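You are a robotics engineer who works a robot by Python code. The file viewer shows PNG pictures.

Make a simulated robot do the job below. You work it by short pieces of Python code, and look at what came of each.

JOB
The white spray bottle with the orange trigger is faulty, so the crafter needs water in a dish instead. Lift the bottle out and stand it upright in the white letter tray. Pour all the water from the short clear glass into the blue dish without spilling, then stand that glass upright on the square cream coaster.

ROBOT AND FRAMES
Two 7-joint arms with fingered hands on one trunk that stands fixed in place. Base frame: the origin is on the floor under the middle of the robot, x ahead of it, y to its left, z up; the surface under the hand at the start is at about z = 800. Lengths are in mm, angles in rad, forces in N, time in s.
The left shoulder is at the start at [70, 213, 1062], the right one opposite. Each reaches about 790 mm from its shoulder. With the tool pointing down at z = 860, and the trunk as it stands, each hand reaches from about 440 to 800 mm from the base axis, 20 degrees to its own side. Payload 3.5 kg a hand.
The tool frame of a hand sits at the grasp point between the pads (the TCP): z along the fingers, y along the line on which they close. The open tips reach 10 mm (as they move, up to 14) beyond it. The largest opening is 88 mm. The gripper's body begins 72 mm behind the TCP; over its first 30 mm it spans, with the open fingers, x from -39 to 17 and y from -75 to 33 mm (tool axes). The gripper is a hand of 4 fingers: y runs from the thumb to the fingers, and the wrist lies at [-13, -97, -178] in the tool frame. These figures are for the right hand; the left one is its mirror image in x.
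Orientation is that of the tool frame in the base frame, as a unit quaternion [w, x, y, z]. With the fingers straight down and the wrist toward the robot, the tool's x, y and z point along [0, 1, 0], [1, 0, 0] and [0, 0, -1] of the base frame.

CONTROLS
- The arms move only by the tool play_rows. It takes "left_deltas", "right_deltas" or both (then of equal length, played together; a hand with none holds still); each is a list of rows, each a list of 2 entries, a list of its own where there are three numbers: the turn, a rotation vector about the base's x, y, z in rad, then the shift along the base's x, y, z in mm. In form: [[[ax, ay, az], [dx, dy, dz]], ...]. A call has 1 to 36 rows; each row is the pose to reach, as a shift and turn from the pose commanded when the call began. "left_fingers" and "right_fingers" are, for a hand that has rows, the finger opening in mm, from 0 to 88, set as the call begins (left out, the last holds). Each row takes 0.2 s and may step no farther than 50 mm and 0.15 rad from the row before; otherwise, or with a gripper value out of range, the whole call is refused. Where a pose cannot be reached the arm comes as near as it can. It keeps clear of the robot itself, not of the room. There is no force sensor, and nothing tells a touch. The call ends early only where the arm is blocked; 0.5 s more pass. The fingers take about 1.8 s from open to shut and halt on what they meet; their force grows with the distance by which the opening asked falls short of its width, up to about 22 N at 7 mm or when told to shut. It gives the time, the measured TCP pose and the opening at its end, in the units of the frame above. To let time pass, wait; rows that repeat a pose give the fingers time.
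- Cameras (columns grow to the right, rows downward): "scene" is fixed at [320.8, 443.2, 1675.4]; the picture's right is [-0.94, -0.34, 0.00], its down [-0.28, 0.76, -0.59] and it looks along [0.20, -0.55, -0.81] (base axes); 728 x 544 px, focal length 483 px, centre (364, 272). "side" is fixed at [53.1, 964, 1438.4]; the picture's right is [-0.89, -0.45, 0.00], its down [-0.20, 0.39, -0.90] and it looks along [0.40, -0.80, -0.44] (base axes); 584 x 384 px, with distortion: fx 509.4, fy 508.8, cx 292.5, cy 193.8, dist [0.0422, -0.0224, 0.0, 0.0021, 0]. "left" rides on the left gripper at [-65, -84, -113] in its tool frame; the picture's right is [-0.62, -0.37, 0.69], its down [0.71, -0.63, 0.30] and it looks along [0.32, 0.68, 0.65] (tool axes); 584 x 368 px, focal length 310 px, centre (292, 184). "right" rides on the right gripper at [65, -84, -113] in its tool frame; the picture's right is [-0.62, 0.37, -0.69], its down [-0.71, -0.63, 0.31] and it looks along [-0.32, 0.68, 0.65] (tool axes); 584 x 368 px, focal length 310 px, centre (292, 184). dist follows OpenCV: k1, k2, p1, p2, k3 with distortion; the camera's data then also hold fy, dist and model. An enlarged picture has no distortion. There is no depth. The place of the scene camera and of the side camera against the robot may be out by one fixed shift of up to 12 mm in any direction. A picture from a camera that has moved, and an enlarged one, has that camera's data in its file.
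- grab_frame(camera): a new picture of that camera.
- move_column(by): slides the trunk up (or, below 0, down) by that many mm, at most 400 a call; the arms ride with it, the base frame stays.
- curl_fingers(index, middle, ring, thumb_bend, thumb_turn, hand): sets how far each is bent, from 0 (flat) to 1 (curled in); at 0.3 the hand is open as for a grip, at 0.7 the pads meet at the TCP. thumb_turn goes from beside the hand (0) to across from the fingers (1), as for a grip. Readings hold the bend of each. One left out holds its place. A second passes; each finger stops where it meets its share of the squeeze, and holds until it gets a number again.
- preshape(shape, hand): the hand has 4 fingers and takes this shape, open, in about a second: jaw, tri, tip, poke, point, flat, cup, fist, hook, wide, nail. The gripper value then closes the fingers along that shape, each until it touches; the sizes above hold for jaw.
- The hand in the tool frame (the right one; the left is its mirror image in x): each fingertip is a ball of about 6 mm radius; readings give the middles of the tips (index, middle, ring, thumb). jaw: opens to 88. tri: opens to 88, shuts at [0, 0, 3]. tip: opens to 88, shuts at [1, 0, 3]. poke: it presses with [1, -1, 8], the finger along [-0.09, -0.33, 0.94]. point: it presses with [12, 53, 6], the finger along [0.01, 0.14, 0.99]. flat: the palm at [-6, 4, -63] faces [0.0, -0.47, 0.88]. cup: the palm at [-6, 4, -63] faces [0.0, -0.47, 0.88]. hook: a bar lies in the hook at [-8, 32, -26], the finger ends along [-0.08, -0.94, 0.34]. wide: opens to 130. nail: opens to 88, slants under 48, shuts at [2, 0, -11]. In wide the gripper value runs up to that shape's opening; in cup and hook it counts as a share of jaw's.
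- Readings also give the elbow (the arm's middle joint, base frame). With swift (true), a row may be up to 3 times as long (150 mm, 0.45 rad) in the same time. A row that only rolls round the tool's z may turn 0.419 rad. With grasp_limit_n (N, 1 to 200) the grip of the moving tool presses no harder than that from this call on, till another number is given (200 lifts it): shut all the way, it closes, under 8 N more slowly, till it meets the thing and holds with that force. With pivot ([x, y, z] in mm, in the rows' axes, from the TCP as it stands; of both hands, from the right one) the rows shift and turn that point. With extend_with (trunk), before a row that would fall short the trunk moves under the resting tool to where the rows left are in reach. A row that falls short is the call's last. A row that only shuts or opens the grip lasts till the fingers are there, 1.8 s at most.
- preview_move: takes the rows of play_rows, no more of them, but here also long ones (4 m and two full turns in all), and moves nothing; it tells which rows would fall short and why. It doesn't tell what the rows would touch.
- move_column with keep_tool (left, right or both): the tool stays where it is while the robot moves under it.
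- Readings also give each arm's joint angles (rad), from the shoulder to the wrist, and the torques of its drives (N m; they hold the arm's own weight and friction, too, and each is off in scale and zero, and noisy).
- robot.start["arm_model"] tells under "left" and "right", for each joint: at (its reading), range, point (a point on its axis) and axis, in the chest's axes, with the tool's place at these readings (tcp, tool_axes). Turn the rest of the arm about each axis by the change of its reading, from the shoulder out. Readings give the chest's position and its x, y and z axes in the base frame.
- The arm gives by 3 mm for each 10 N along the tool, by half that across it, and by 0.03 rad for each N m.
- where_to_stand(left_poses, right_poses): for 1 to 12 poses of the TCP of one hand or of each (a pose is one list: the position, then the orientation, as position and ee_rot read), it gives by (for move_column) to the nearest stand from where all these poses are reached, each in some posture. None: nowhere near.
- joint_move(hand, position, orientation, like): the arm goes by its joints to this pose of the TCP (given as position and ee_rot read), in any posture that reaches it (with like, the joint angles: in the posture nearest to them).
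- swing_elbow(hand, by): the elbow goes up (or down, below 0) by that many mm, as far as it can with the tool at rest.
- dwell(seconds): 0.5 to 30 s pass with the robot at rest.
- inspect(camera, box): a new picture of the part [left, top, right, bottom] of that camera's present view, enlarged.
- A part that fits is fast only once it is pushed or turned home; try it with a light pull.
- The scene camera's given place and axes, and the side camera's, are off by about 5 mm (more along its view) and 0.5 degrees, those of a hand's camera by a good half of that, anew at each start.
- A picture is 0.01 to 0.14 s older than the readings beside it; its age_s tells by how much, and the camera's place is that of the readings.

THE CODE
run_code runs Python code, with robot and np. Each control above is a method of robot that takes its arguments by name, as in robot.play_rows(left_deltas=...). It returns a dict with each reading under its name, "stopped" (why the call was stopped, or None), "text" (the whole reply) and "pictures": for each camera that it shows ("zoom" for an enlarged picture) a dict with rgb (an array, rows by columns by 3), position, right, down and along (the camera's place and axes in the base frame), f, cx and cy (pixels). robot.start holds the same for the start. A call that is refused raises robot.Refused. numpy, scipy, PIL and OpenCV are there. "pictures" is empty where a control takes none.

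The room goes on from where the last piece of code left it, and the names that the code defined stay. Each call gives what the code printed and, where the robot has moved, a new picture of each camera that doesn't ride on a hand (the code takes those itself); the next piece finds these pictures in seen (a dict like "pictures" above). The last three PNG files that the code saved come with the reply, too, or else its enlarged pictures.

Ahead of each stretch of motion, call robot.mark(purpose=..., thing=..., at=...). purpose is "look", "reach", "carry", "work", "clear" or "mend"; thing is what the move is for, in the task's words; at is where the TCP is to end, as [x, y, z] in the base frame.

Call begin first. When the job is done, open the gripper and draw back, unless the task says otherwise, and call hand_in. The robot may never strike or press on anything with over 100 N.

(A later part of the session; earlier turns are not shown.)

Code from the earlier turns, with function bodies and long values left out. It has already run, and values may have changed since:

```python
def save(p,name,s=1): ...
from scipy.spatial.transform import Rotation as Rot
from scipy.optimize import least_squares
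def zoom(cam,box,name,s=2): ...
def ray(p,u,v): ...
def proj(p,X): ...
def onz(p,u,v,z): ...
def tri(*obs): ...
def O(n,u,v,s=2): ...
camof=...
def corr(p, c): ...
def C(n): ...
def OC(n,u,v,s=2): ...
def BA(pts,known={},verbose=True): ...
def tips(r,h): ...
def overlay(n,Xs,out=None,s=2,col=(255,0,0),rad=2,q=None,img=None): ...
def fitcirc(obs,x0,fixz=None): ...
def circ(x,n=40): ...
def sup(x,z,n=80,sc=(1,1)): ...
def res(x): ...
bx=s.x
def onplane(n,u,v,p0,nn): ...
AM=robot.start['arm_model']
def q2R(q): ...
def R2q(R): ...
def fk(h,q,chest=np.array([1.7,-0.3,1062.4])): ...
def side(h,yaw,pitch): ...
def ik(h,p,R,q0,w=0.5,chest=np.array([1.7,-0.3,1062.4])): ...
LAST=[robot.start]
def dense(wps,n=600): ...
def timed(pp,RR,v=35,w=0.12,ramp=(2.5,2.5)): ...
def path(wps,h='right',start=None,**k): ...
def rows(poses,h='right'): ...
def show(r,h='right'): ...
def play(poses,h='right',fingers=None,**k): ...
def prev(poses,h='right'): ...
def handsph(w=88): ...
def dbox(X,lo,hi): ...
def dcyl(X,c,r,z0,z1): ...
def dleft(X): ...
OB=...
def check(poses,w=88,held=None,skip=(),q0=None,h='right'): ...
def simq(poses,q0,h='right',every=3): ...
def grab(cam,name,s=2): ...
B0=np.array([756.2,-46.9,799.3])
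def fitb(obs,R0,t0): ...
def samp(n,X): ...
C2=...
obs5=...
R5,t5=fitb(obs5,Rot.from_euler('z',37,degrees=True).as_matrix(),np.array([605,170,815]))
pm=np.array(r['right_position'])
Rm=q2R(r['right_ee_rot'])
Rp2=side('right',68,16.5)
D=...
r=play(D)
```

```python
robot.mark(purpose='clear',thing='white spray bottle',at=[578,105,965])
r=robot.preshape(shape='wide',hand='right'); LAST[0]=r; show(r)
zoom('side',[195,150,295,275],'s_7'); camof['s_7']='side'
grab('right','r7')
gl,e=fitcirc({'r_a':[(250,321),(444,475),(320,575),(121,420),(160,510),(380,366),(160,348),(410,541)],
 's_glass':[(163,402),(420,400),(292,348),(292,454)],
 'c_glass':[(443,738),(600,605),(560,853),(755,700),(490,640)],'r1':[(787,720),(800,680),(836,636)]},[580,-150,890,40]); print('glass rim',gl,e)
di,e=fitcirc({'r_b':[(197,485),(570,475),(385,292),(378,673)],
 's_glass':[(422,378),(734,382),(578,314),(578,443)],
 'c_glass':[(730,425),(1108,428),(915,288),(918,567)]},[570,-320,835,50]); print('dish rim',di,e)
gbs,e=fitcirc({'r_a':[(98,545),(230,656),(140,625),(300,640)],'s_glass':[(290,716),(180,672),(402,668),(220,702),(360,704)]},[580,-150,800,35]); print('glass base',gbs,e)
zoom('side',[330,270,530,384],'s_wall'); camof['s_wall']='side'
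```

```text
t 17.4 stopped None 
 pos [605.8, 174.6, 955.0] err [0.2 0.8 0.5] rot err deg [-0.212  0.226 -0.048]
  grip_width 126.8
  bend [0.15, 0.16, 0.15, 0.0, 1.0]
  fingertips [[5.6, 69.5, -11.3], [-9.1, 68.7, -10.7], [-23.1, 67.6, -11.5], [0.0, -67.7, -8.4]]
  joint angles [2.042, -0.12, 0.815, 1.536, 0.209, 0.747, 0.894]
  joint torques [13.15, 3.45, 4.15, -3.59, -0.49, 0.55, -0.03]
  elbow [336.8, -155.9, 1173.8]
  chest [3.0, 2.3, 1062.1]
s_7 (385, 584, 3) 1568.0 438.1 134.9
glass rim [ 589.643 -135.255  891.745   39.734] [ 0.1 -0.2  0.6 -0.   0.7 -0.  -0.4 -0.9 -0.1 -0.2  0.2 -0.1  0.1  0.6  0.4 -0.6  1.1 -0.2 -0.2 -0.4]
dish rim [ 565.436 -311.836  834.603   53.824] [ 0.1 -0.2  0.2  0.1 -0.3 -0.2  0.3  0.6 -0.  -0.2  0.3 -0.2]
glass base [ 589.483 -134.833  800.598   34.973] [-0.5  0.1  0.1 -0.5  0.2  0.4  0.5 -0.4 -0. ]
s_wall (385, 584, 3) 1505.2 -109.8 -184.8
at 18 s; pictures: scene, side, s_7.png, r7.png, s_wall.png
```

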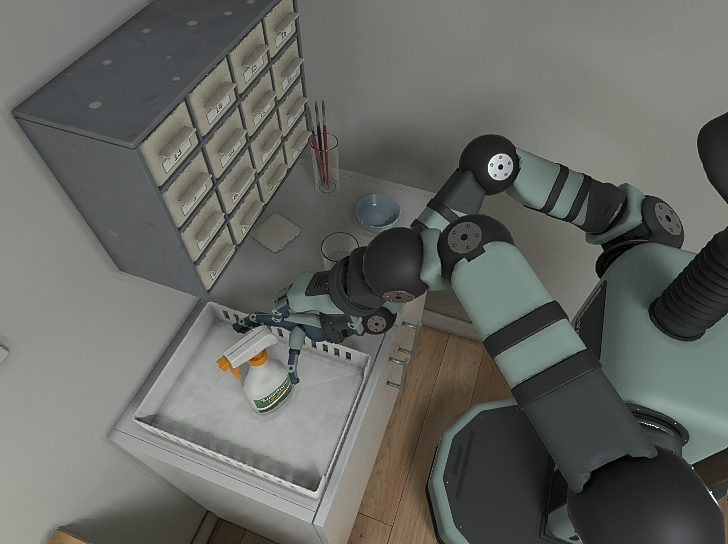

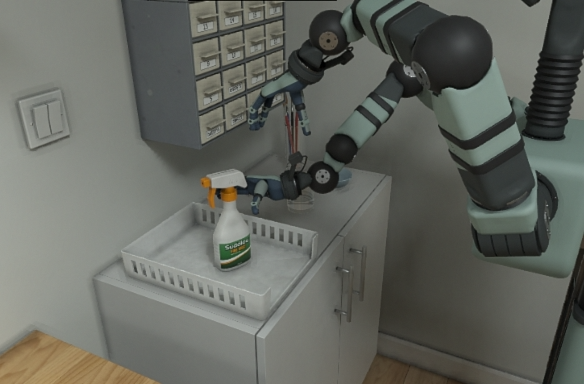

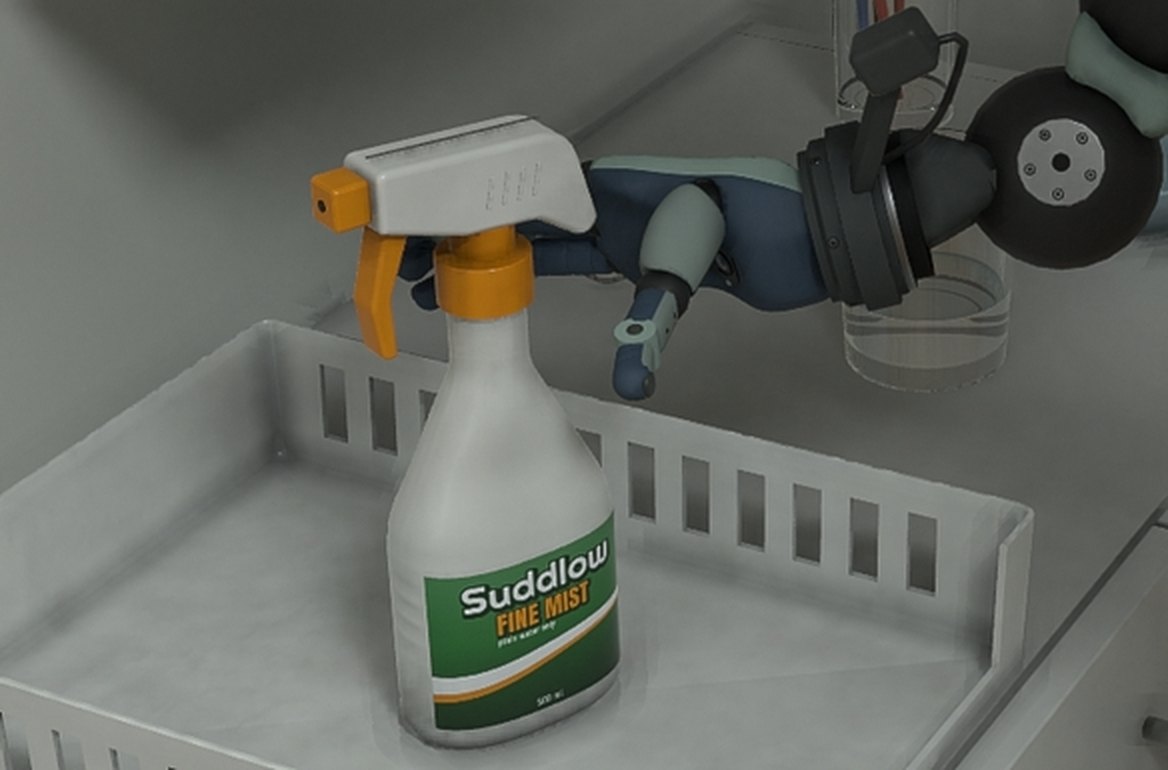

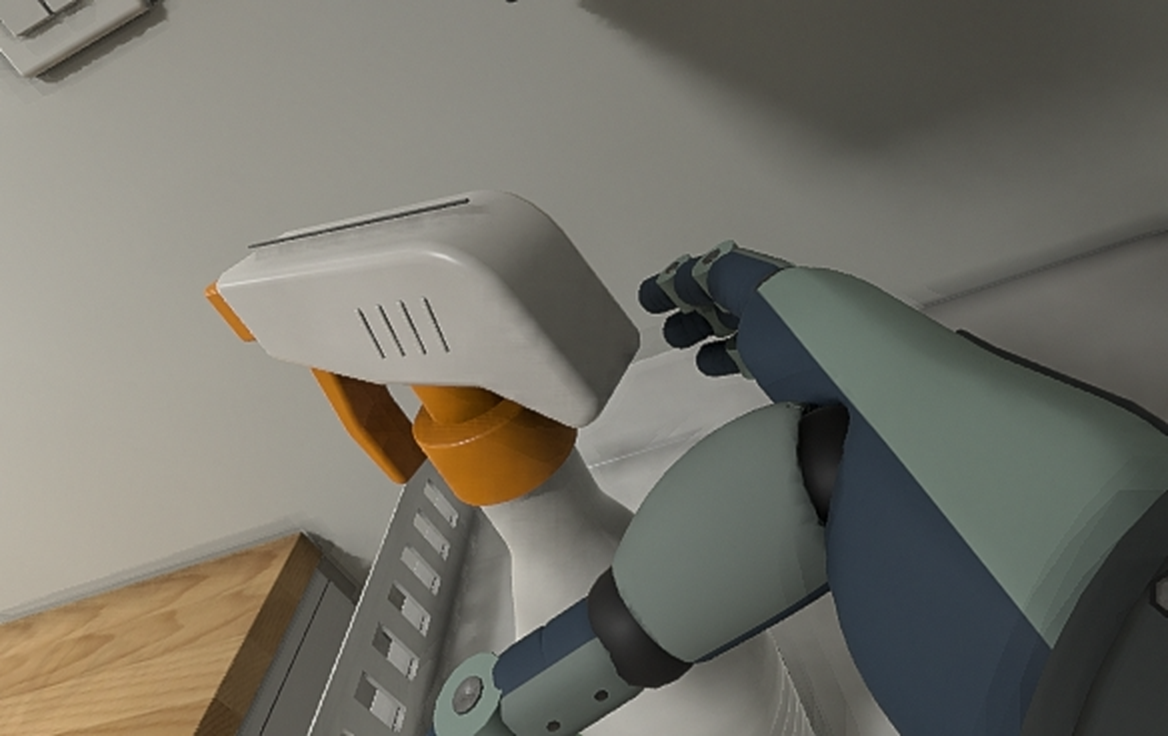

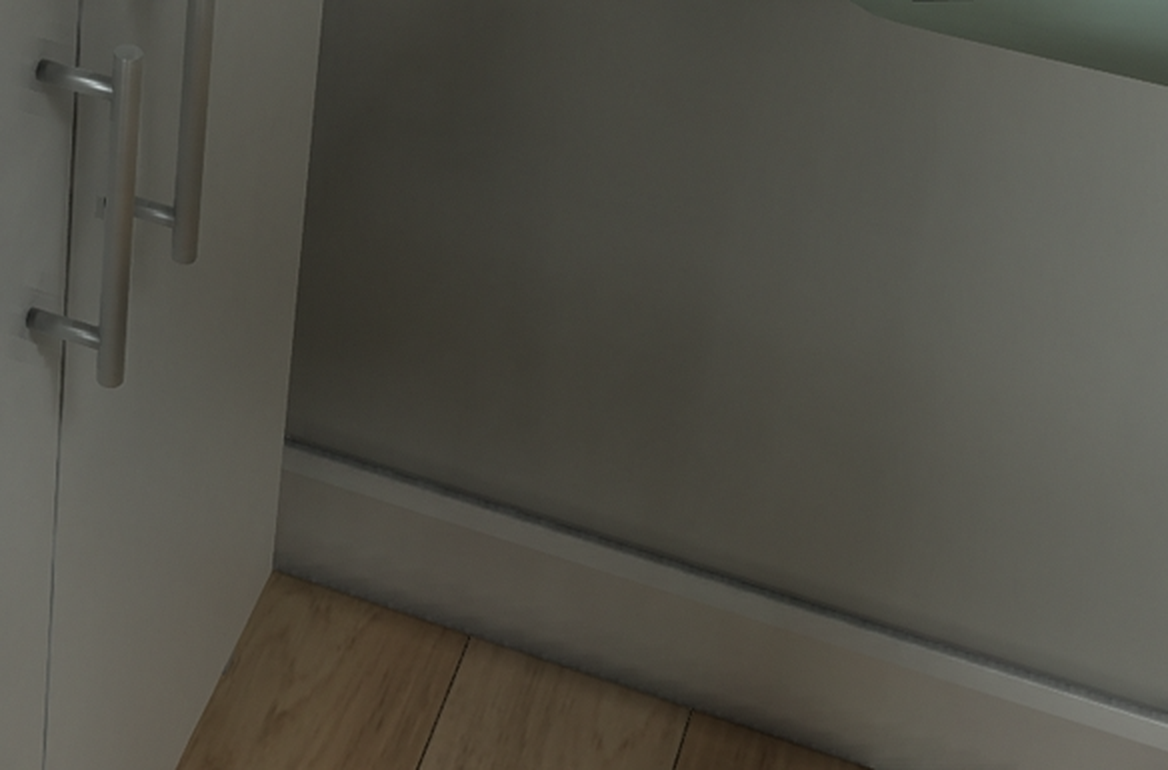

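```python
print('wall',onz(*OC('s_wall',470,637),0),onz(*OC('s_wall',690,709),0))
OB['bottle']=lambda X:np.minimum(dcyl(X,[607,178],42,800,900),np.minimum(dcyl(X,[607,178],30,900,975),dcyl(X,[610,186],52,970,1030)))
GB=np.array([gl[0],gl[1],799.5]); GH=92.3
def glasspts(n=24): return np.concatenate([circ([0,0,z,35.5+(39.7-35.5)*z/GH],n) for z in np.linspace(0,GH,10)])
def pourpose(phi,lip,dyaw,Rtg,ptg,beta):
    # glass frame: z up, origin base centre, x = hand yaw. tool pose in glass frame: Rtg, ptg
    d=np.array([np.cos(np.radians(dyaw)),np.sin(np.radians(dyaw)),0]); axr=np.cross([0,0,1],d)
    Rg=Rot.from_rotvec(axr*np.radians(phi)).as_matrix()@Rot.from_euler('z',dyaw-beta,degrees=True).as_matrix()
    lipg=np.array([38.5*np.cos(np.radians(beta)),38.5*np.sin(np.radians(beta)),GH])
    pg=lip-Rg@lipg
    return pg+Rg@ptg,Rg@Rtg
def lipat(phi,dyaw):
    d=np.array([np.cos(np.radians(dyaw)),np.sin(np.radians(dyaw)),0])
    z=np.interp(phi,[0,20,40,55,70,90,115],[945,928,898,876,864,857,857]); b=np.interp(phi,[0,40,60,90,115],[-10,-16,-16,-12,-6])
    return np.array([di[0],di[1],z])+b*d
for pit,beta,dyaw in [(14,53,65),(14,45,60),(14,45,75),(14,38,55),(14,38,70),(20,45,60)]:
    print('==',pit,beta,dyaw)
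    Rtg=side('right',0,pit); ptg=np.array([2.,0,57]); HG=np.c_[(glasspts()-ptg)@Rtg,np.zeros(240)]
    Rg0=side('right',20,pit); g0=GB+Rot.from_euler('z',20,degrees=True).apply(ptg)
    a=path([(np.array([578,105,965.]),side('right',66,16)),(np.array([545,-40,965.]),side('right',42,15)),(g0-55*Rg0[:,2]*[1,1,0]+[0,0,70],Rg0),(g0,Rg0)])
    q=np.array(r['right_joint angles'])
    for p,R in a: q,e=ik('right',p,R,q)
    print('grasp',np.round(q,2),np.round(fk('right',q)[2][3]))
    pp=[pourpose(f,lipat(f,dyaw),dyaw,Rtg,ptg,beta) for f in np.arange(0,116,5)]
    b=path([(g0+[0,0,50],Rg0),pp[0]],start=(g0,Rg0))
    for p,R in b: q,e=ik('right',p,R,q)
    check(pp,76,HG,skip=('glass',)); q=simq(pp,q,every=8)
```

```text
wall [ 318.153 -536.261    0.   ] [ 178.383 -537.494    0.   ]
== 14 53 65
grasp [ 1.92 -0.4   0.28  1.81  1.34  0.76  2.68] [ 331.  -90. 1129.]
{('hand', 'counter'): (25.6, 23, 18), ('hand', 'dish'): (11.7, 14, 3), ('held', 'counter'): (27.2, 11, 4), ('held', 'dish'): (4.6, 5, 4)}
0 [ 2.11 -0.03 -0.1   2.15  1.09  1.13  2.66] 0.0 [ 337. -208. 1189.]
8 [ 2.   -0.19 -0.2   2.12  1.22  0.94  2.28] 0.0 [ 345. -161. 1158.]
16 [ 1.91 -0.37 -0.23  2.05  1.32  0.71  1.76] 0.0 [ 340. -112. 1128.]
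23 [ 1.91 -0.4  -0.12  1.94  1.47  0.62  1.12] 1.8 [ 336. -101. 1126.]
== 14 45 60
grasp [ 1.92 -0.4   0.28  1.81  1.34  0.76  2.68] [ 331.  -90. 1129.]
{('hand', 'counter'): (43.3, 23, 18), ('hand', 'dish'): (15.3, 14, 3), ('held', 'counter'): (27.0, 11, 3), ('held', 'dish'): (4.4, 5, 3)}
0 [ 2.1  -0.06 -0.16  2.17  1.01  1.19  2.65] 0.0 [ 338. -200. 1188.]
8 [ 2.07 -0.31 -0.33  2.19  0.84  0.93  2.09] 0.0 [ 331. -131. 1176.]
16 [ 2.07 -0.4  -0.21  2.09  1.02  0.63  1.49] 0.0 [ 323. -103. 1170.]
23 [ 2.04 -0.4  -0.04  1.91  1.28  0.45  0.85] 0.0 [ 324.  -98. 1161.]
== 14 45 75
grasp [ 1.92 -0.4   0.28  1.81  1.34  0.76  2.68] [ 331.  -90. 1129.]
{('hand', 'counter'): (43.3, 23, 18), ('hand', 'dish'): (15.3, 14, 3), ('held', 'counter'): (27.0, 11, 3), ('held', 'dish'): (4.4, 5, 3)}
0 [ 1.71 -0.4  -1.13  2.08 -0.67  1.42  1.94] 0.0 [ 350. -121. 1091.]
8 [ 1.97 -0.34 -0.8   2.13 -0.14  1.24  1.44] 0.0 [ 340. -135. 1155.]
16 [ 2.04 -0.32 -0.35  2.11  0.87  1.03  1.37] 0.0 [ 334. -131. 1169.]
23 [ 2.01 -0.4  -0.17  2.04  1.24  0.8   1.  ] 0.0 [ 329. -102. 1154.]
== 14 38 55
grasp [ 1.92 -0.4   0.28  1.81  1.34  0.76  2.68] [ 331.  -90. 1129.]
{('hand', 'counter'): (54.1, 14, 3), ('hand', 'dish'): (19.4, 14, 3), ('held', 'counter'): (27.2, 11, 3), ('held', 'dish'): (4.6, 5, 3)}
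0 [ 2.08 -0.1  -0.21  2.18  0.98  1.23  2.68] 0.0 [ 339. -190. 1183.]
8 [ 2.12 -0.4  -0.45  2.22  0.5   0.91  1.91] 0.0 [ 318. -109. 1187.]
16 [ 2.2  -0.4  -0.19  2.1   0.81  0.5   1.29] 0.0 [ 307. -103. 1201.]
23 [ 2.12 -0.4  -0.    1.84  1.15  0.24  0.66] 0.0 [ 315.  -97. 1181.]
== 14 38 70
grasp [ 1.92 -0.4   0.28  1.81  1.34  0.76  2.68] [ 331.  -90. 1129.]
{('hand', 'counter'): (54.1, 14, 3), ('hand', 'dish'): (19.4, 14, 3), ('held', 'counter'): (27.2, 11, 3), ('held', 'dish'): (4.6, 5, 3)}
0 [ 1.71 -0.38 -0.82  2.08  0.67  1.48  3.  ] 0.0 [ 351. -123. 1084.]
8 [ 1.5  -0.4  -0.96  2.1   1.19  1.36  3.  ] 23.6 [ 348. -119. 1027.]
16 [ 2.15 -0.4  -0.43  2.14  0.48  0.86  1.1 ] 0.0 [ 314. -108. 1193.]
23 [ 2.15 -0.4  -0.1   2.01  1.03  0.59  0.72] 0.0 [ 313. -100. 1188.]
== 20 45 60
grasp [ 1.96 -0.24  0.44  1.83  1.33  0.79  2.42] [ 341. -132. 1148.]
{('hand', 'counter'): (32.0, 23, 18), ('hand', 'dish'): (15.3, 14, 3), ('held', 'counter'): (27.0, 11, 3), ('held', 'dish'): (4.4, 5, 3)}
0 [ 2.3   0.11 -0.14  2.2   0.54  1.13  1.95] 0.0 [ 306. -248. 1237.]
8 [ 2.21 -0.13 -0.15  2.18  0.88  0.85  1.78] 0.0 [ 321. -177. 1216.]
16 [ 2.09 -0.38 -0.14  2.04  1.07  0.51  1.37] 0.0 [ 323. -107. 1175.]
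23 [ 1.99 -0.4  -0.02  1.83  1.36  0.36  0.77] 0.0 [ 329.  -98. 1147.]
at 18 s; pictures: none, as the robot has not moved
```

```python
def swivel(q,h='right'):
    _,_,J=fk(h,q); S,E,Wr=J[1],J[3],J[5]; u=(Wr-S)/np.linalg.norm(Wr-S); e=E-S-u*((E-S)@u)
    up=np.array([0,0,1.])-u*u[2]; up/=np.linalg.norm(up); return np.degrees(np.arctan2(e@np.cross(u,up),e@up))
def iksw(p,R,sw,q0,h='right'):
    lo,hi=np.array(AM[h]['range']).T
    def res(q):
        a,b,_=fk(h,q); return np.r_[a-p,200*Rot.from_matrix(b@R.T).as_rotvec(),0.2*(swivel(q)-sw)]
    s=least_squares(res,np.clip(q0,lo+1e-3,hi-1e-3),bounds=(lo,hi)); return s.x,np.linalg.norm(s.fun[:6])
print('now swivel',swivel(r['right_joint angles']))
pit,beta,dyaw=14,45,55
Rtg=side('right',0,pit); Rg0=side('right',20,pit)
poses={'grasp':(g0,Rg0),**{'p%d'%f:pourpose(f,lipat(f,dyaw),dyaw,Rtg,ptg,beta) for f in(0,60,110)},'coaster':(np.array([781,-190,860.]),side('right',25,pit))}
for k,(p,R) in poses.items():
    print(k); q=np.array([1.5,0.6,1,2,0,1.3,0.])
    for sw in(0,20,40,60,80,100,120):
        q,e=iksw(p,R,sw,np.array([1.5,0.6,1,2,0,1.2,0.]) if sw==0 else q); print('  ',sw,np.round(q,2),round(e,1),np.round(fk('right',q)[2][3]))
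a=[(np.array([578,105,965.]),side('right',66,16)),(np.array([545,-40,965.]),side('right',42,15)),(g0-55*Rg0[:,2]*[1,1,0]+[0,0,70],Rg0),(g0,Rg0),(g0+[0,0,50],Rg0)]+[pourpose(f,lipat(f,dyaw),dyaw,Rtg,ptg,beta) for f in(0,30,60,90,112,60,0)]+[(np.array([700,-215,900.]),side('right',20,pit)),poses['coaster']]
prev(a);None
```

```text
now swivel 35.3835703087513
grasp
   0 [ 1.64  0.24  0.46  1.79 -1.47  1.75 -0.5 ] 2.1 [ 360. -270. 1058.]
   20 [ 1.63  0.25  0.47  1.79 -1.47  1.75 -0.51] 1.3 [ 360. -272. 1056.]
   40 [ 1.63  0.26  0.49  1.78 -1.47  1.74 -0.52] 0.6 [ 359. -274. 1055.]
   60 [ 1.62  0.36  0.61  1.84 -1.16  1.68 -0.35] 0.0 [ 352. -301. 1053.]
   80 [1.35 0.57 1.4  1.88 0.81 1.65 0.89] 0.0 [ 326. -348. 1002.]
   100 [1.16 0.48 1.72 1.78 1.47 1.74 1.29] 0.5 [ 323. -324.  957.]
   120 [1.14 0.48 1.74 1.79 1.47 1.75 1.27] 1.4 [ 322. -324.  954.]
p0
   0 [ 2.04  0.66 -0.05  2.15 -1.47  1.48 -0.3 ] 3.8 [ 288. -395. 1144.]
   20 [ 2.03  0.72  0.01  2.15 -1.47  1.46 -0.38] 2.3 [ 281. -407. 1136.]
   40 [ 2.    0.79  0.09  2.15 -1.47  1.44 -0.47] 0.7 [ 271. -421. 1124.]
   60 [ 1.93  0.91  0.25  2.15 -1.47  1.39 -0.63] 1.4 [ 254. -441. 1102.]
   80 [ 1.13  1.15  1.31  2.14 -1.47  1.22 -1.19] 1.9 [ 199. -470.  994.]
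   100 [ 0.74  1.1   1.8   2.15 -1.44  1.16 -1.38] 0.0 [ 182. -462.  949.]
   120 [ 0.31  0.92  2.4   2.17 -1.24  1.07 -1.55] 0.0 [ 149. -435.  884.]
p60
   0 [ 2.01  0.64  0.11  2.1  -1.47  1.8  -1.44] 1.7 [ 297. -386. 1139.]
   20 [ 2.01  0.65  0.12  2.1  -1.47  1.8  -1.45] 0.9 [ 296. -388. 1138.]
   40 [ 2.01  0.66  0.13  2.1  -1.47  1.79 -1.47] 0.1 [ 295. -390. 1137.]
   60 [ 1.96  0.94  0.43  2.15 -0.9   1.7  -1.27] 0.0 [ 249. -444. 1109.]
   80 [ 1.52  1.2   1.23  2.17  0.01  1.66 -0.88] 0.0 [ 201. -478. 1046.]
   100 [ 0.75  1.08  2.33  2.15  0.9   1.7  -0.49] 0.0 [ 191. -463.  962.]
   120 [ 0.63  0.96  2.57  2.12  1.2   1.74 -0.37] 0.1 [ 196. -446.  930.]
p110
   0 [ 1.9   0.58  0.46  1.93 -1.04  2.01 -2.15] 2.2 [ 318. -363. 1120.]
   20 [ 1.89  0.59  0.48  1.93 -1.01  2.01 -2.15] 1.4 [ 317. -365. 1119.]
   40 [ 1.88  0.6   0.5   1.93 -0.99  2.01 -2.14] 0.6 [ 317. -367. 1117.]
   60 [ 1.84  0.68  0.63  1.95 -0.78  1.98 -2.06] 0.0 [ 307. -385. 1104.]
   80 [ 1.51  0.89  1.26  1.98  0.02  1.93 -1.71] 0.0 [ 276. -424. 1042.]
   100 [ 1.04  0.83  2.01  1.94  0.81  1.98 -1.37] 0.0 [ 263. -414.  964.]
   120 [ 0.95  0.79  2.17  1.93  0.99  2.01 -1.3 ] 0.6 [ 262. -405.  945.]
coaster
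   0 [ 1.74 -0.06  0.15  0.99  0.4   0.62  1.59] 0.0 [ 364. -192. 1084.]
   20 [1.71 0.1  0.43 1.   0.33 0.72 1.24] 0.0 [ 365. -232. 1080.]
   40 [1.64 0.25 0.71 1.02 0.22 0.79 0.86] 0.0 [ 360. -268. 1062.]
   60 [1.52 0.37 1.   1.03 0.07 0.83 0.47] 0.0 [ 352. -297. 1033.]
   80 [ 1.35  0.43  1.32  1.03 -0.1   0.82  0.07] 0.0 [ 341. -311.  996.]
   100 [ 1.17  0.43  1.65  1.02 -0.25  0.78 -0.32] 0.0 [ 328. -311.  957.]
   120 [ 1.01  0.37  1.99  1.   -0.35  0.7  -0.68] 0.0 [ 316. -296.  921.]
14 every row is in reach
right fingertips at the last pose, as now bent (base frame): [[801.0, -257.0, 867.0], [799.0, -259.0, 854.0], [793.0, -262.0, 841.0], [740.0, -130.0, 863.0]]
at 18 s; pictures: scene, side
```

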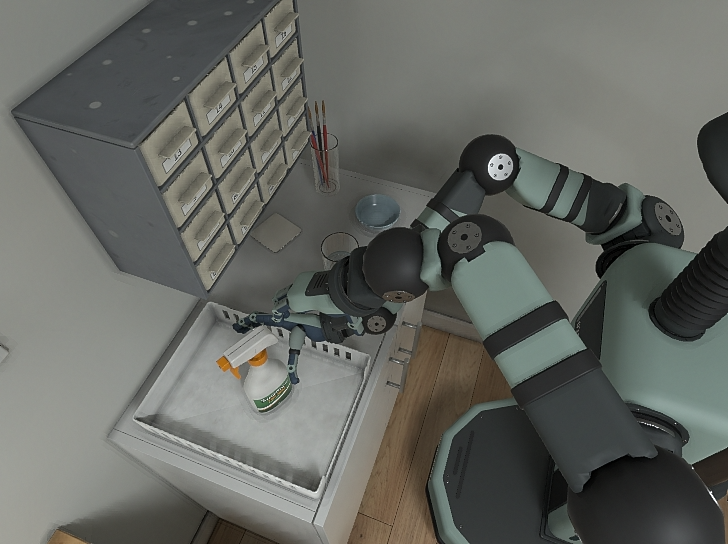

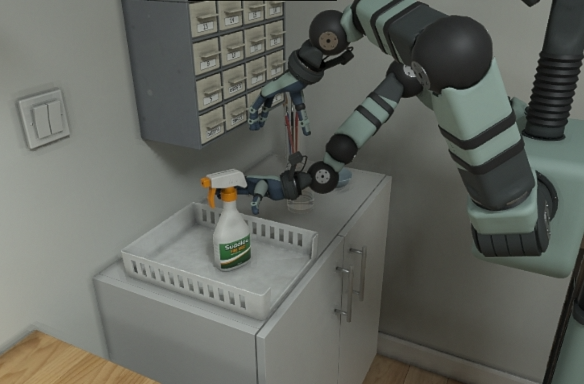

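```python
def lipat(phi,dyaw):
    d=np.array([np.cos(np.radians(dyaw)),np.sin(np.radians(dyaw)),0])
    z=np.interp(phi,[0,20,40,55,70,90,115],[950,942,912,886,868,858,858]); b=np.interp(phi,[0,40,60,90,115],[-10,-16,-16,-12,-6])
    return np.array([di[0],di[1],z])+b*d
def runq(poses,q):
    Q=[];E=[]
    for p,R in poses:
        q,e=ik('right',p,R,q); Q.append(q);E.append(e)
    return np.array(Q),max(E)
def rep(nm,Q,e):
    el=np.array([fk('right',q)[2][3] for q in Q])
    print('  ',nm,'e%.1f'%e,'j2 %.2f..%.2f j5 %.2f..%.2f j6 %.2f..%.2f j7 %.2f..%.2f'%(Q[:,1].min(),Q[:,1].max(),Q[:,4].min(),Q[:,4].max(),Q[:,5].min(),Q[:,5].max(),Q[:,6].min(),Q[:,6].max()),'step %.2f'%np.abs(np.diff(Q,axis=0)).max(),'elb y %.0f..%.0f'%(el[:,1].min(),el[:,1].max()),np.round(el[-1]))
for pit,gy in[(14,45),(20,45),(20,55)]:
    Rtg=side('right',0,pit); ptg=np.array([2.,0,57])
    Rg0=side('right',gy,pit); g0=GB+Rot.from_euler('z',gy,degrees=True).apply(ptg)
    a=path([(np.array([578,105,965.]),side('right',66,16)),(np.array([552,-50,965.]),side('right',55,pit)),(g0-50*Rg0[:,2]*[1,1,0]+[0,0,70],Rg0),(g0,Rg0)])
    Qa,e=runq(a,np.array(r['right_joint angles'])); print('==',pit,gy); rep('reach',Qa,e)
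    for beta,dyaw in[(45,75),(45,90),(53,85),(53,100)]:
        pp=[pourpose(f,lipat(f,dyaw),dyaw,Rtg,ptg,beta) for f in np.arange(0,111,5)]
        b=path([(g0+[0,0,50],Rg0),pp[0]],start=(g0,Rg0))
        Qb,e=runq(b+pp,Qa[-1]); rep('pour %d %d'%(beta,dyaw),Qb,e)
```

```text
== 14 45
   reach e0.0 j2 -0.11..0.37 j5 -1.01..0.18 j6 0.75..1.16 j7 0.21..0.89 step 0.20 elb y -319..-160 [ 343. -300. 1136.]
   pour 45 75 e0.0 j2 0.33..0.96 j5 -0.97..0.57 j6 0.90..1.56 j7 -1.06..0.37 step 0.14 elb y -442..-304 [ 254. -440. 1108.]
   pour 45 90 e0.0 j2 0.20..0.80 j5 -1.01..-0.59 j6 0.50..1.36 j7 -1.09..0.37 step 0.16 elb y -430..-280 [ 311. -280. 1221.]
   pour 53 85 e0.0 j2 0.04..0.75 j5 -1.23..-0.58 j6 0.84..1.60 j7 -1.10..0.37 step 0.13 elb y -421..-238 [ 338. -238. 1186.]
   pour 53 100 e0.0 j2 0.33..0.81 j5 -1.47..-0.59 j6 0.46..1.16 j7 -2.25..0.37 step 0.17 elb y -430..-304 [ 267. -426. 1120.]
== 20 45
   reach e0.0 j2 -0.11..0.54 j5 -0.50..0.18 j6 0.75..1.10 j7 0.38..0.89 step 0.19 elb y -360..-160 [ 330. -322. 1152.]
   pour 45 75 e0.0 j2 0.42..1.03 j5 -0.57..1.20 j6 0.83..1.72 j7 -0.95..0.53 step 0.29 elb y -451..-326 [ 261. -437. 1034.]
   pour 45 90 e0.0 j2 0.36..0.93 j5 -0.68..-0.18 j6 0.42..1.45 j7 -1.09..0.52 step 0.18 elb y -454..-318 [ 300. -318. 1216.]
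   pour 53 85 e0.0 j2 0.32..0.89 j5 -0.65..-0.16 j6 0.77..1.64 j7 -0.95..0.53 step 0.14 elb y -445..-307 [ 316. -307. 1197.]
   pour 53 100 e0.0 j2 0.42..0.93 j5 -1.47..-0.18 j6 0.37..1.09 j7 -2.53..0.52 step 0.21 elb y -453..-325 [ 252. -445. 1082.]
== 20 55
   reach e0.0 j2 -0.11..0.72 j5 -0.67..0.29 j6 0.73..0.99 j7 0.08..0.98 step 0.25 elb y -403..-160 [ 317. -361. 1131.]
   pour 45 75 e0.0 j2 0.56..1.04 j5 -0.64..0.93 j6 0.80..1.70 j7 -1.05..0.22 step 0.21 elb y -464..-363 [ 260. -439. 1054.]
   pour 45 90 e0.0 j2 0.35..1.02 j5 -0.66..-0.47 j6 0.40..1.45 j7 -1.16..0.22 step 0.10 elb y -467..-317 [ 302. -317. 1214.]
   pour 53 85 e0.0 j2 0.28..1.00 j5 -0.72..-0.42 j6 0.75..1.65 j7 -1.02..0.22 step 0.10 elb y -463..-298 [ 320. -298. 1196.]
   pour 53 100 e0.0 j2 0.56..1.01 j5 -1.47..-0.48 j6 0.34..0.97 j7 -2.53..0.22 step 0.19 elb y -465..-363 [ 252. -445. 1082.]
at 18 s; pictures: none, as the robot has not moved
```

```python
pit,gy,beta,dyaw=16,42,45,88
Rtg=side('right',0,pit); ptg=np.array([2.,0,57])
Rg0=side('right',gy,pit); g0=GB+Rot.from_euler('z',gy,degrees=True).apply(ptg)
preg=g0-52*np.array([np.cos(np.radians(gy)),np.sin(np.radians(gy)),0])+[0,0,62]
a=path([(np.array([578,105,965.]),side('right',66,16)),(np.array([550,-55,966.]),side('right',53,pit)),(np.array([546,-150,950.]),side('right',44,pit)),(preg,Rg0)],v=38)
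check(a,125); b=path([(g0,Rg0)],start=(preg,Rg0)); check(b,108); prev(a+b)
Qa,e=runq(a+b,np.array(r['right_joint angles'])); rep('reach',Qa,e)
```

```text
{('hand', 'glass'): (37.4, 9, 2), ('hand', 'dish'): (59.0, 12, 6), ('hand', 'left'): (60.2, 0, 18), ('hand', 'bottle'): (9.0, 0, 4)}
{('hand', 'counter'): (28.6, 4, 2), ('hand', 'glass'): (7.1, 4, 10), ('hand', 'dish'): (45.5, 3, 9)}
18 every row is in reach
right fingertips at the last pose, as now bent (base frame): [[630.0, -192.0, 864.0], [629.0, -195.0, 851.0], [624.0, -200.0, 838.0], [534.0, -89.0, 860.0]]
   reach e0.0 j2 -0.11..0.40 j5 -0.78..0.18 j6 0.75..1.22 j7 0.44..0.89 step 0.27 elb y -322..-160 [ 339. -302. 1148.]
at 18 s; pictures: scene, side
```

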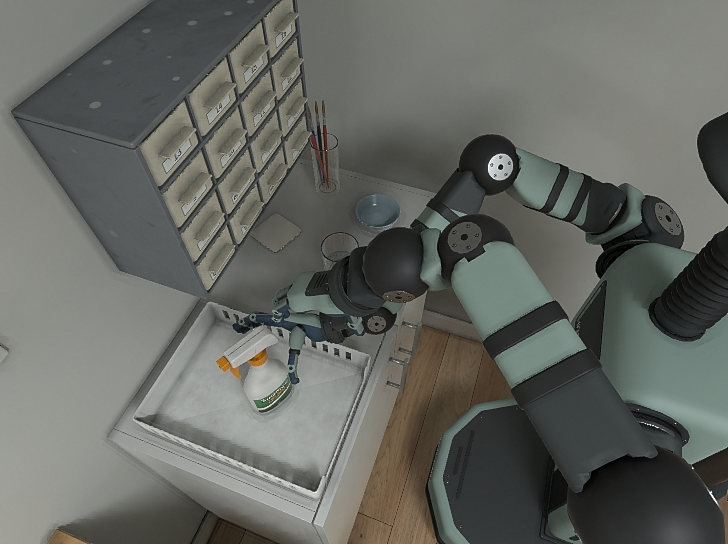

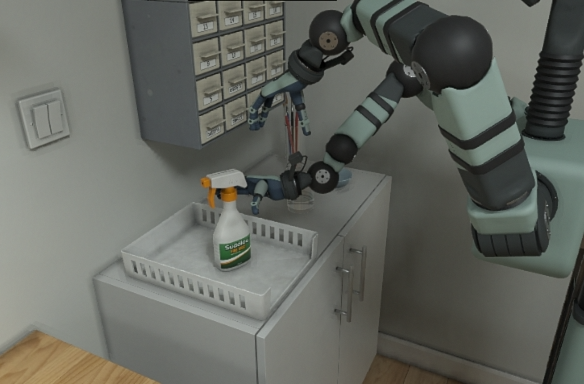

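```python
robot.mark(purpose='reach',thing='short clear glass',at=g0.round(1).tolist())
r=play(a,fingers=112)
grab('right','r8')
overlay('r8',np.r_[circ(gl),circ(gbs),tips(r,'right')],rad=1.5)
zoom('side',[260,130,380,225],'s_8'); camof['s_8']='side'
```

```text
t 20.9 stopped None 
 pos [553.0, -171.6, 918.9] err [ 0.514 -2.889  0.4  ] rot err deg [-0.077 -0.187 -0.134]
  grip_width 111.8
  bend [0.22, 0.22, 0.2, 0.0, 1.0]
  fingertips [[5.2, 60.6, -4.9], [-9.0, 61.9, -3.8], [-22.8, 62.2, -6.9], [0.2, -61.7, -6.3]]
  joint angles [2.243, 0.278, -0.051, 2.236, -0.853, 1.201, 0.379]
  joint torques [11.03, -0.88, 1.73, -1.26, -0.76, 0.32, -0.02]
  elbow [310.6, -295.3, 1214.6]
  chest [2.1, -0.3, 1062.6]
s_8 (385, 584, 3) 2062.0 181.2 258.4
at 21 s; pictures: scene, side, r8.png, r8_ov.png, s_8.png
```

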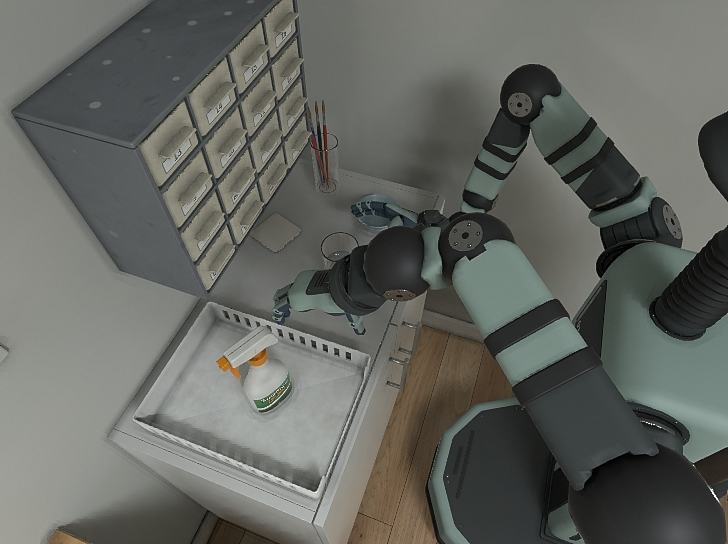

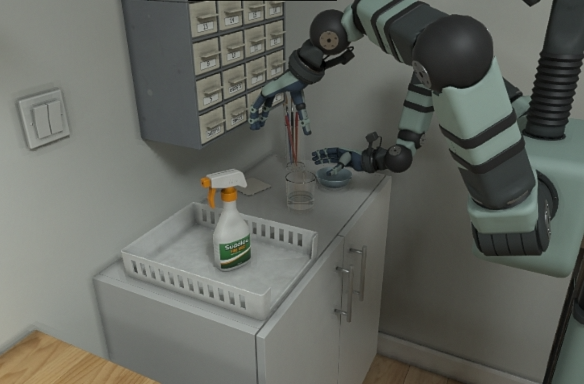

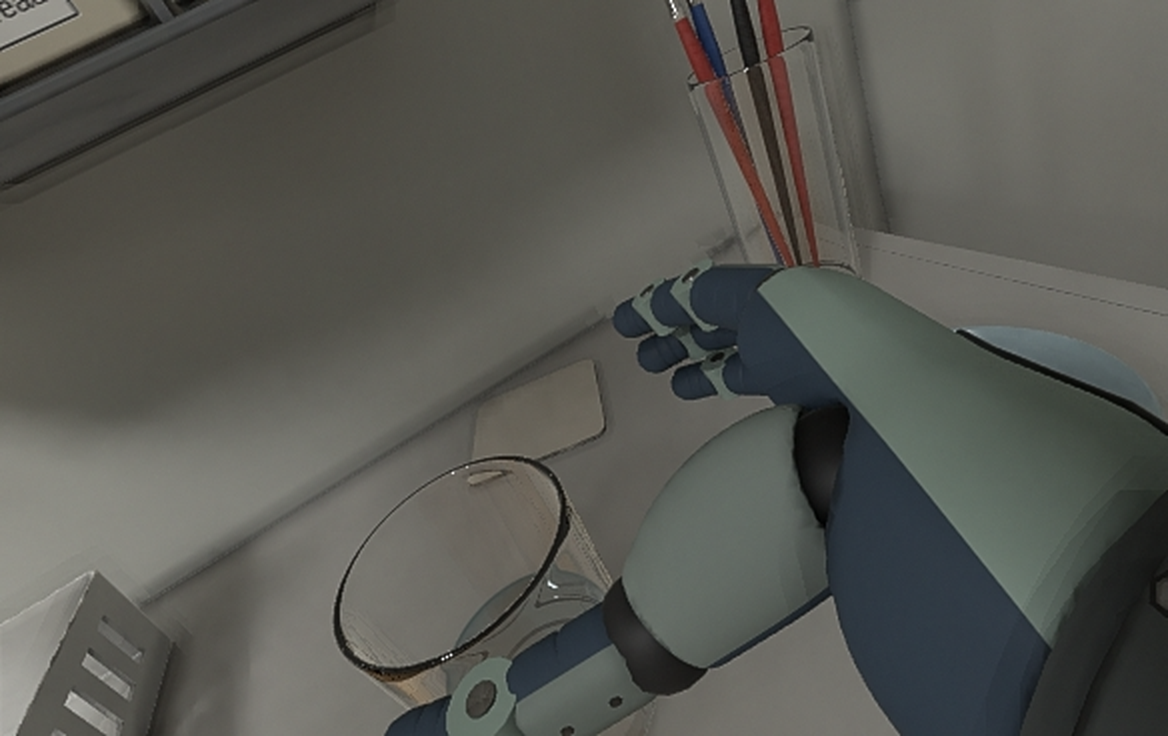

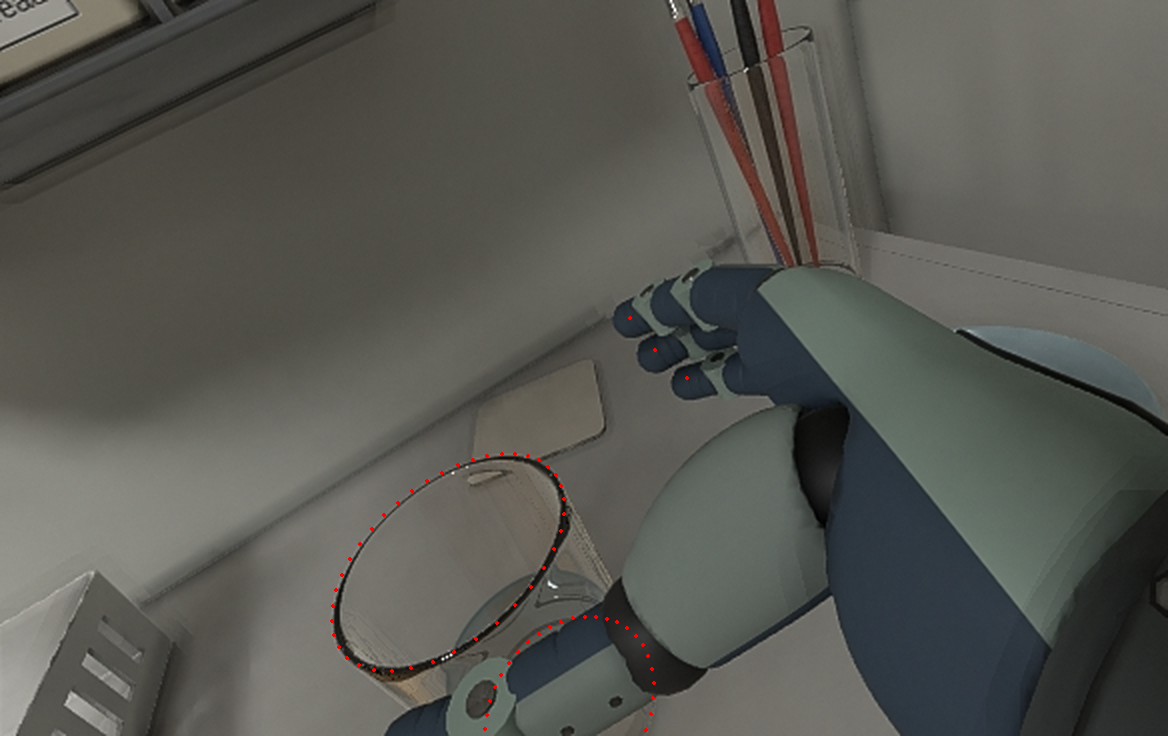

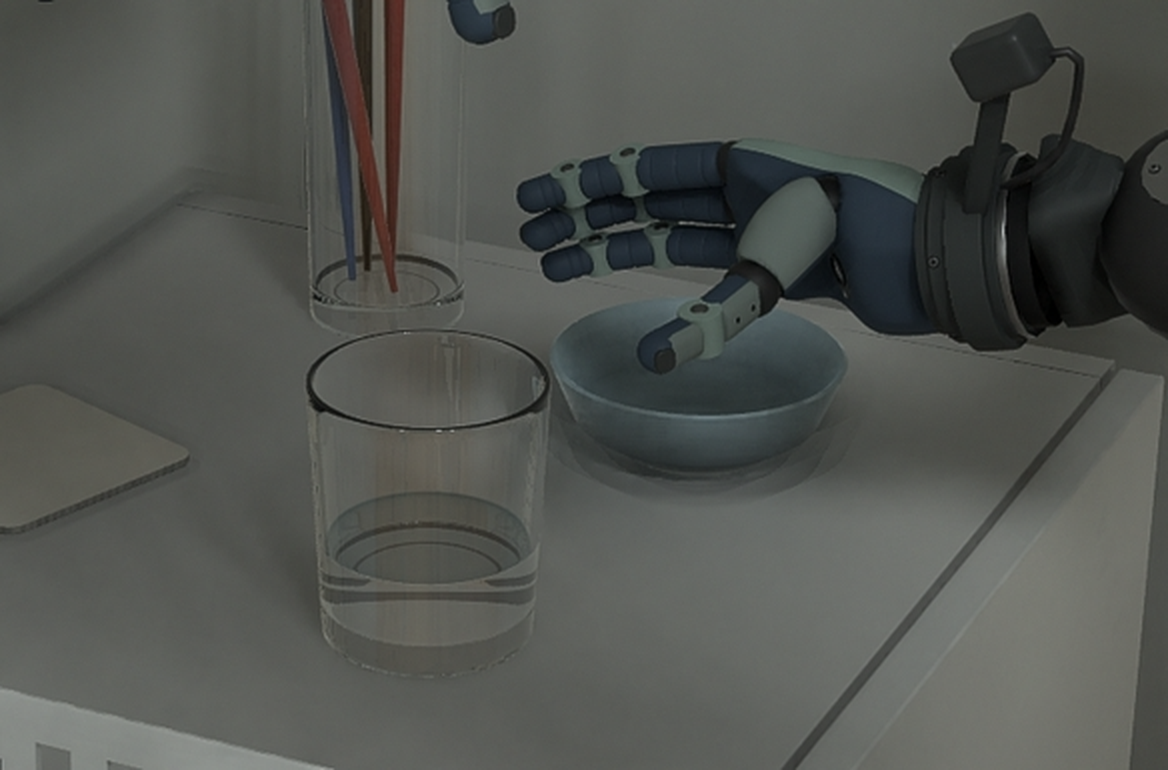

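```python
print('sim said',np.round(Qa[len(a)-1],2))
for pit,gy in[(10,42),(10,36),(12,40)]:
    Rtg=side('right',0,pit); ptg=np.array([6.,0,60]); HG=np.c_[(glasspts()-ptg)@Rtg,np.zeros(240)]
    Rg0=side('right',gy,pit); g0=GB+Rot.from_euler('z',gy,degrees=True).apply(ptg)
    b=path([(g0-[14,12,-9],Rg0),(g0,Rg0)],v=25)
    Qb,e=runq(b,np.array(r['right_joint angles'])); print('==',pit,gy); rep('reach',Qb,e); check(b,110)
    for beta,dyaw in[(45,80),(45,88),(40,80)]:
        pp=[pourpose(f,lipat(f,dyaw),dyaw,Rtg,ptg,beta) for f in np.arange(0,111,5)]
        c=path([(g0+[0,0,50],Rg0),pp[0]],start=(g0,Rg0))
        Qc,e=runq(c+pp,Qb[-1]); rep('pour %d %d'%(beta,dyaw),Qc,e); check(pp,76,HG,skip=('glass',))
        co=(np.array([784,-187,863.]),side('right',25,pit))
        d=path([pp[12],pp[4],(np.array([660,-240,905.]),side('right',30,pit)),co],start=pp[-1])
        Qd,e=runq(d,Qc[-1]); rep('coaster',Qd,e)
    prev(b+c[::2]+pp[::3]+[pp[-1],pp[12],pp[4],co])
```

```text
sim said [ 2.24  0.28 -0.03  2.22 -0.78  1.19  0.44]
== 10 42
   reach e0.0 j2 0.06..0.26 j5 -1.17..-0.88 j6 1.21..1.34 j7 0.35..0.38 step 0.21 elb y -291..-236 [ 351. -276. 1131.]
{('hand', 'counter'): (25.8, 5, 15), ('hand', 'glass'): (6.2, 5, 7), ('hand', 'dish'): (38.6, 2, 6)}
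   pour 45 80 e0.0 j2 0.24..0.64 j5 -1.21..0.17 j6 0.84..1.39 j7 -0.87..0.38 step 0.17 elb y -397..-280 [ 272. -382. 1198.]
{('hand', 'counter'): (53.0, 14, 3), ('hand', 'dish'): (17.5, 14, 3), ('held', 'counter'): (37.0, 11, 3), ('held', 'dish'): (17.3, 6, 3)}
   coaster e0.0 j2 0.30..0.67 j5 -1.00..0.15 j6 0.84..1.38 j7 -0.84..0.68 step 0.21 elb y -404..-279 [ 357. -279. 1041.]
   pour 45 88 e0.0 j2 0.16..0.68 j5 -1.21..-0.62 j6 0.64..1.32 j7 -0.96..0.38 step 0.20 elb y -407..-271 [ 309. -277. 1225.]
{('hand', 'counter'): (53.0, 14, 3), ('hand', 'dish'): (17.5, 14, 3), ('hand', 'tall'): (68.0, 4, 0), ('held', 'counter'): (37.0, 11, 3), ('held', 'dish'): (17.3, 6, 3), ('held', 'tall'): (68.8, 2, 237)}
   coaster e0.0 j2 0.17..0.62 j5 -1.12..0.07 j6 0.68..1.32 j7 -0.94..0.70 step 0.26 elb y -394..-273 [ 358. -277. 1043.]
   pour 40 80 e0.0 j2 0.19..0.67 j5 -1.23..1.01 j6 0.72..1.27 j7 -0.16..0.38 step 0.24 elb y -404..-280 [ 299. -329. 1209.]
{('hand', 'counter'): (55.2, 14, 3), ('hand', 'dish'): (19.7, 14, 3), ('held', 'counter'): (37.1, 11, 3), ('held', 'dish'): (17.4, 6, 3)}
   coaster e0.0 j2 0.20..0.60 j5 -1.07..0.94 j6 0.74..1.20 j7 -0.21..0.71 step 0.30 elb y -390..-277 [ 358. -277. 1044.]
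24 every row is in reach
right fingertips at the last pose, as now bent (base frame): [[806.0, -244.0, 869.0], [805.0, -245.0, 855.0], [800.0, -247.0, 841.0], [752.0, -133.0, 864.0]]
== 10 36
   reach e0.0 j2 0.21..0.33 j5 -0.89..-0.72 j6 1.22..1.41 j7 0.34..0.42 step 0.12 elb y -299..-272 [ 348. -299. 1117.]
{('hand', 'counter'): (25.8, 5, 15), ('hand', 'glass'): (6.2, 5, 7), ('hand', 'dish'): (36.6, 2, 6)}
   pour 45 80 e0.0 j2 0.34..0.73 j5 -1.13..0.09 j6 0.80..1.39 j7 -0.94..0.33 step 0.19 elb y -417..-304 [ 271. -383. 1197.]
{('hand', 'counter'): (53.0, 14, 3), ('hand', 'dish'): (17.5, 14, 3), ('held', 'counter'): (37.0, 11, 3), ('held', 'dish'): (17.3, 6, 3)}
   coaster e0.0 j2 0.31..0.75 j5 -0.94..0.07 j6 0.81..1.38 j7 -0.91..0.64 step 0.20 elb y -420..-282 [ 356. -282. 1038.]
   pour 45 88 e0.0 j2 0.23..0.80 j5 -1.09..-0.57 j6 0.57..1.37 j7 -1.08..0.33 step 0.20 elb y -430..-288 [ 308. -288. 1221.]
{('hand', 'counter'): (53.0, 14, 3), ('hand', 'dish'): (17.5, 14, 3), ('hand', 'tall'): (68.0, 4, 0), ('held', 'counter'): (37.0, 11, 3), ('held', 'dish'): (17.3, 6, 3), ('held', 'tall'): (68.8, 2, 237)}
   coaster e0.0 j2 0.23..0.72 j5 -1.04..0.05 j6 0.64..1.31 j7 -1.07..0.65 step 0.23 elb y -414..-281 [ 357. -281. 1039.]
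   pour 40 80 e0.0 j2 0.29..0.77 j5 -1.13..0.95 j6 0.66..1.37 j7 -0.27..0.33 step 0.24 elb y -425..-304 [ 287. -363. 1196.]
{('hand', 'counter'): (55.2, 14, 3), ('hand', 'dish'): (19.7, 14, 3), ('held', 'counter'): (37.1, 11, 3), ('held', 'dish'): (17.4, 6, 3)}
   coaster e0.0 j2 0.31..0.73 j5 -0.95..0.88 j6 0.69..1.24 j7 -0.35..0.65 step 0.30 elb y -418..-281 [ 357. -281. 1039.]
24 every row is in reach
right fingertips at the last pose, as now bent (base frame): [[806.0, -244.0, 869.0], [805.0, -245.0, 855.0], [800.0, -247.0, 841.0], [752.0, -133.0, 864.0]]
== 12 40
   reach e0.0 j2 0.19..0.32 j5 -0.93..-0.69 j6 1.21..1.32 j7 0.39..0.41 step 0.12 elb y -298..-269 [ 345. -298. 1131.]
{('hand', 'counter'): (30.3, 5, 15), ('hand', 'glass'): (5.6, 5, 7), ('hand', 'dish'): (38.0, 2, 6)}
   pour 45 80 e0.0 j2 0.34..0.77 j5 -1.02..0.19 j6 0.77..1.42 j7 -0.95..0.38 step 0.17 elb y -424..-303 [ 270. -395. 1184.]
{('hand', 'counter'): (50.7, 22, 18), ('hand', 'dish'): (17.5, 14, 3), ('held', 'counter'): (37.0, 11, 3), ('held', 'dish'): (17.3, 6, 3)}
   coaster e0.0 j2 0.31..0.79 j5 -0.83..0.18 j6 0.79..1.41 j7 -0.93..0.66 step 0.20 elb y -427..-281 [ 357. -281. 1044.]
   pour 45 88 e0.0 j2 0.26..0.81 j5 -1.02..-0.49 j6 0.56..1.34 j7 -1.06..0.38 step 0.21 elb y -433..-297 [ 304. -298. 1222.]
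{('hand', 'counter'): (50.7, 22, 18), ('hand', 'dish'): (17.5, 14, 3), ('hand', 'tall'): (67.9, 4, 0), ('held', 'counter'): (37.0, 11, 3), ('held', 'dish'): (17.3, 6, 3), ('held', 'tall'): (68.8, 2, 237)}
   coaster e0.0 j2 0.26..0.73 j5 -0.96..0.12 j6 0.62..1.33 j7 -1.05..0.69 step 0.24 elb y -417..-279 [ 358. -279. 1046.]
   pour 40 80 e0.0 j2 0.33..0.80 j5 -1.04..1.18 j6 0.64..1.28 j7 -0.24..0.38 step 0.26 elb y -430..-303 [ 293. -371. 1175.]
{('hand', 'counter'): (55.2, 14, 3), ('hand', 'dish'): (19.7, 14, 3), ('held', 'counter'): (37.1, 11, 3), ('held', 'dish'): (17.4, 6, 3)}
   coaster e0.0 j2 0.30..0.74 j5 -0.87..1.10 j6 0.68..1.27 j7 -0.30..0.69 step 0.31 elb y -420..-279 [ 358. -279. 1046.]
24 every row is in reach
right fingertips at the last pose, as now bent (base frame): [[806.0, -243.0, 869.0], [805.0, -245.0, 855.0], [799.0, -248.0, 842.0], [752.0, -133.0, 864.0]]
at 21 s; pictures: scene, side
```

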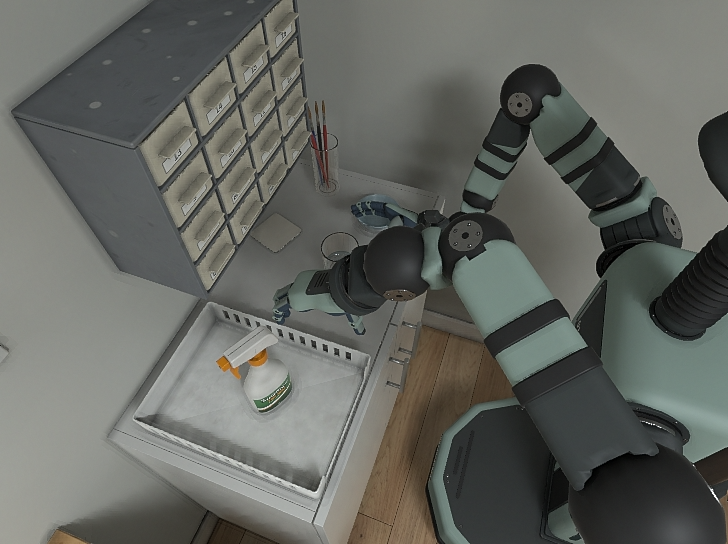

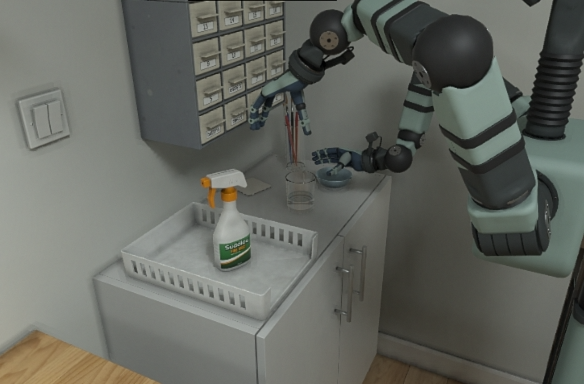

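```python
pit,gy=11,38
Rtg=side('right',0,pit); ptg=np.array([6.,0,60])
Rg0=side('right',gy,pit); g0=GB+Rot.from_euler('z',gy,degrees=True).apply(ptg)
gc=g0+[-0.3,2.0,0]
b=path([(gc-[15,12,-10],Rg0),(gc,Rg0)],v=25); check(b,110)
robot.mark(purpose='reach',thing='short clear glass',at=g0.round(1).tolist())
r=play(b); print('target',g0)
grab('right','r9')
overlay('r9',np.r_[circ(gl),tips(r,'right')],rad=1.5,out='r9')
zoom('side',[260,130,380,225],'s_9'); camof['s_9']='side'
```

```text
{('hand', 'counter'): (28.0, 5, 15), ('hand', 'glass'): (4.3, 5, 7), ('hand', 'dish'): (39.3, 2, 6)}
t 23.1 stopped None 
 pos [594.1, -129.6, 859.1] err [ 0.028 -0.039 -0.4  ] rot err deg [0.017 0.248 0.038]
  grip_width 111.8
  bend [0.22, 0.22, 0.2, 0.0, 1.0]
  fingertips [[5.2, 60.6, -4.9], [-9.0, 61.9, -3.8], [-22.8, 62.2, -6.9], [0.2, -61.7, -6.3]]
  joint angles [1.876, 0.33, 0.286, 1.941, -0.764, 1.337, 0.298]
  joint torques [12.75, -0.64, 2.68, -1.07, -0.9, 0.33, 0.02]
  elbow [346.9, -303.3, 1122.7]
  chest [2.4, -0.1, 1062.5]
target [ 594.372 -131.561  859.5  ]
s_9 (385, 584, 3) 2062.0 181.2 258.4
at 23 s; pictures: scene, side, r9.png, s_9.png
```

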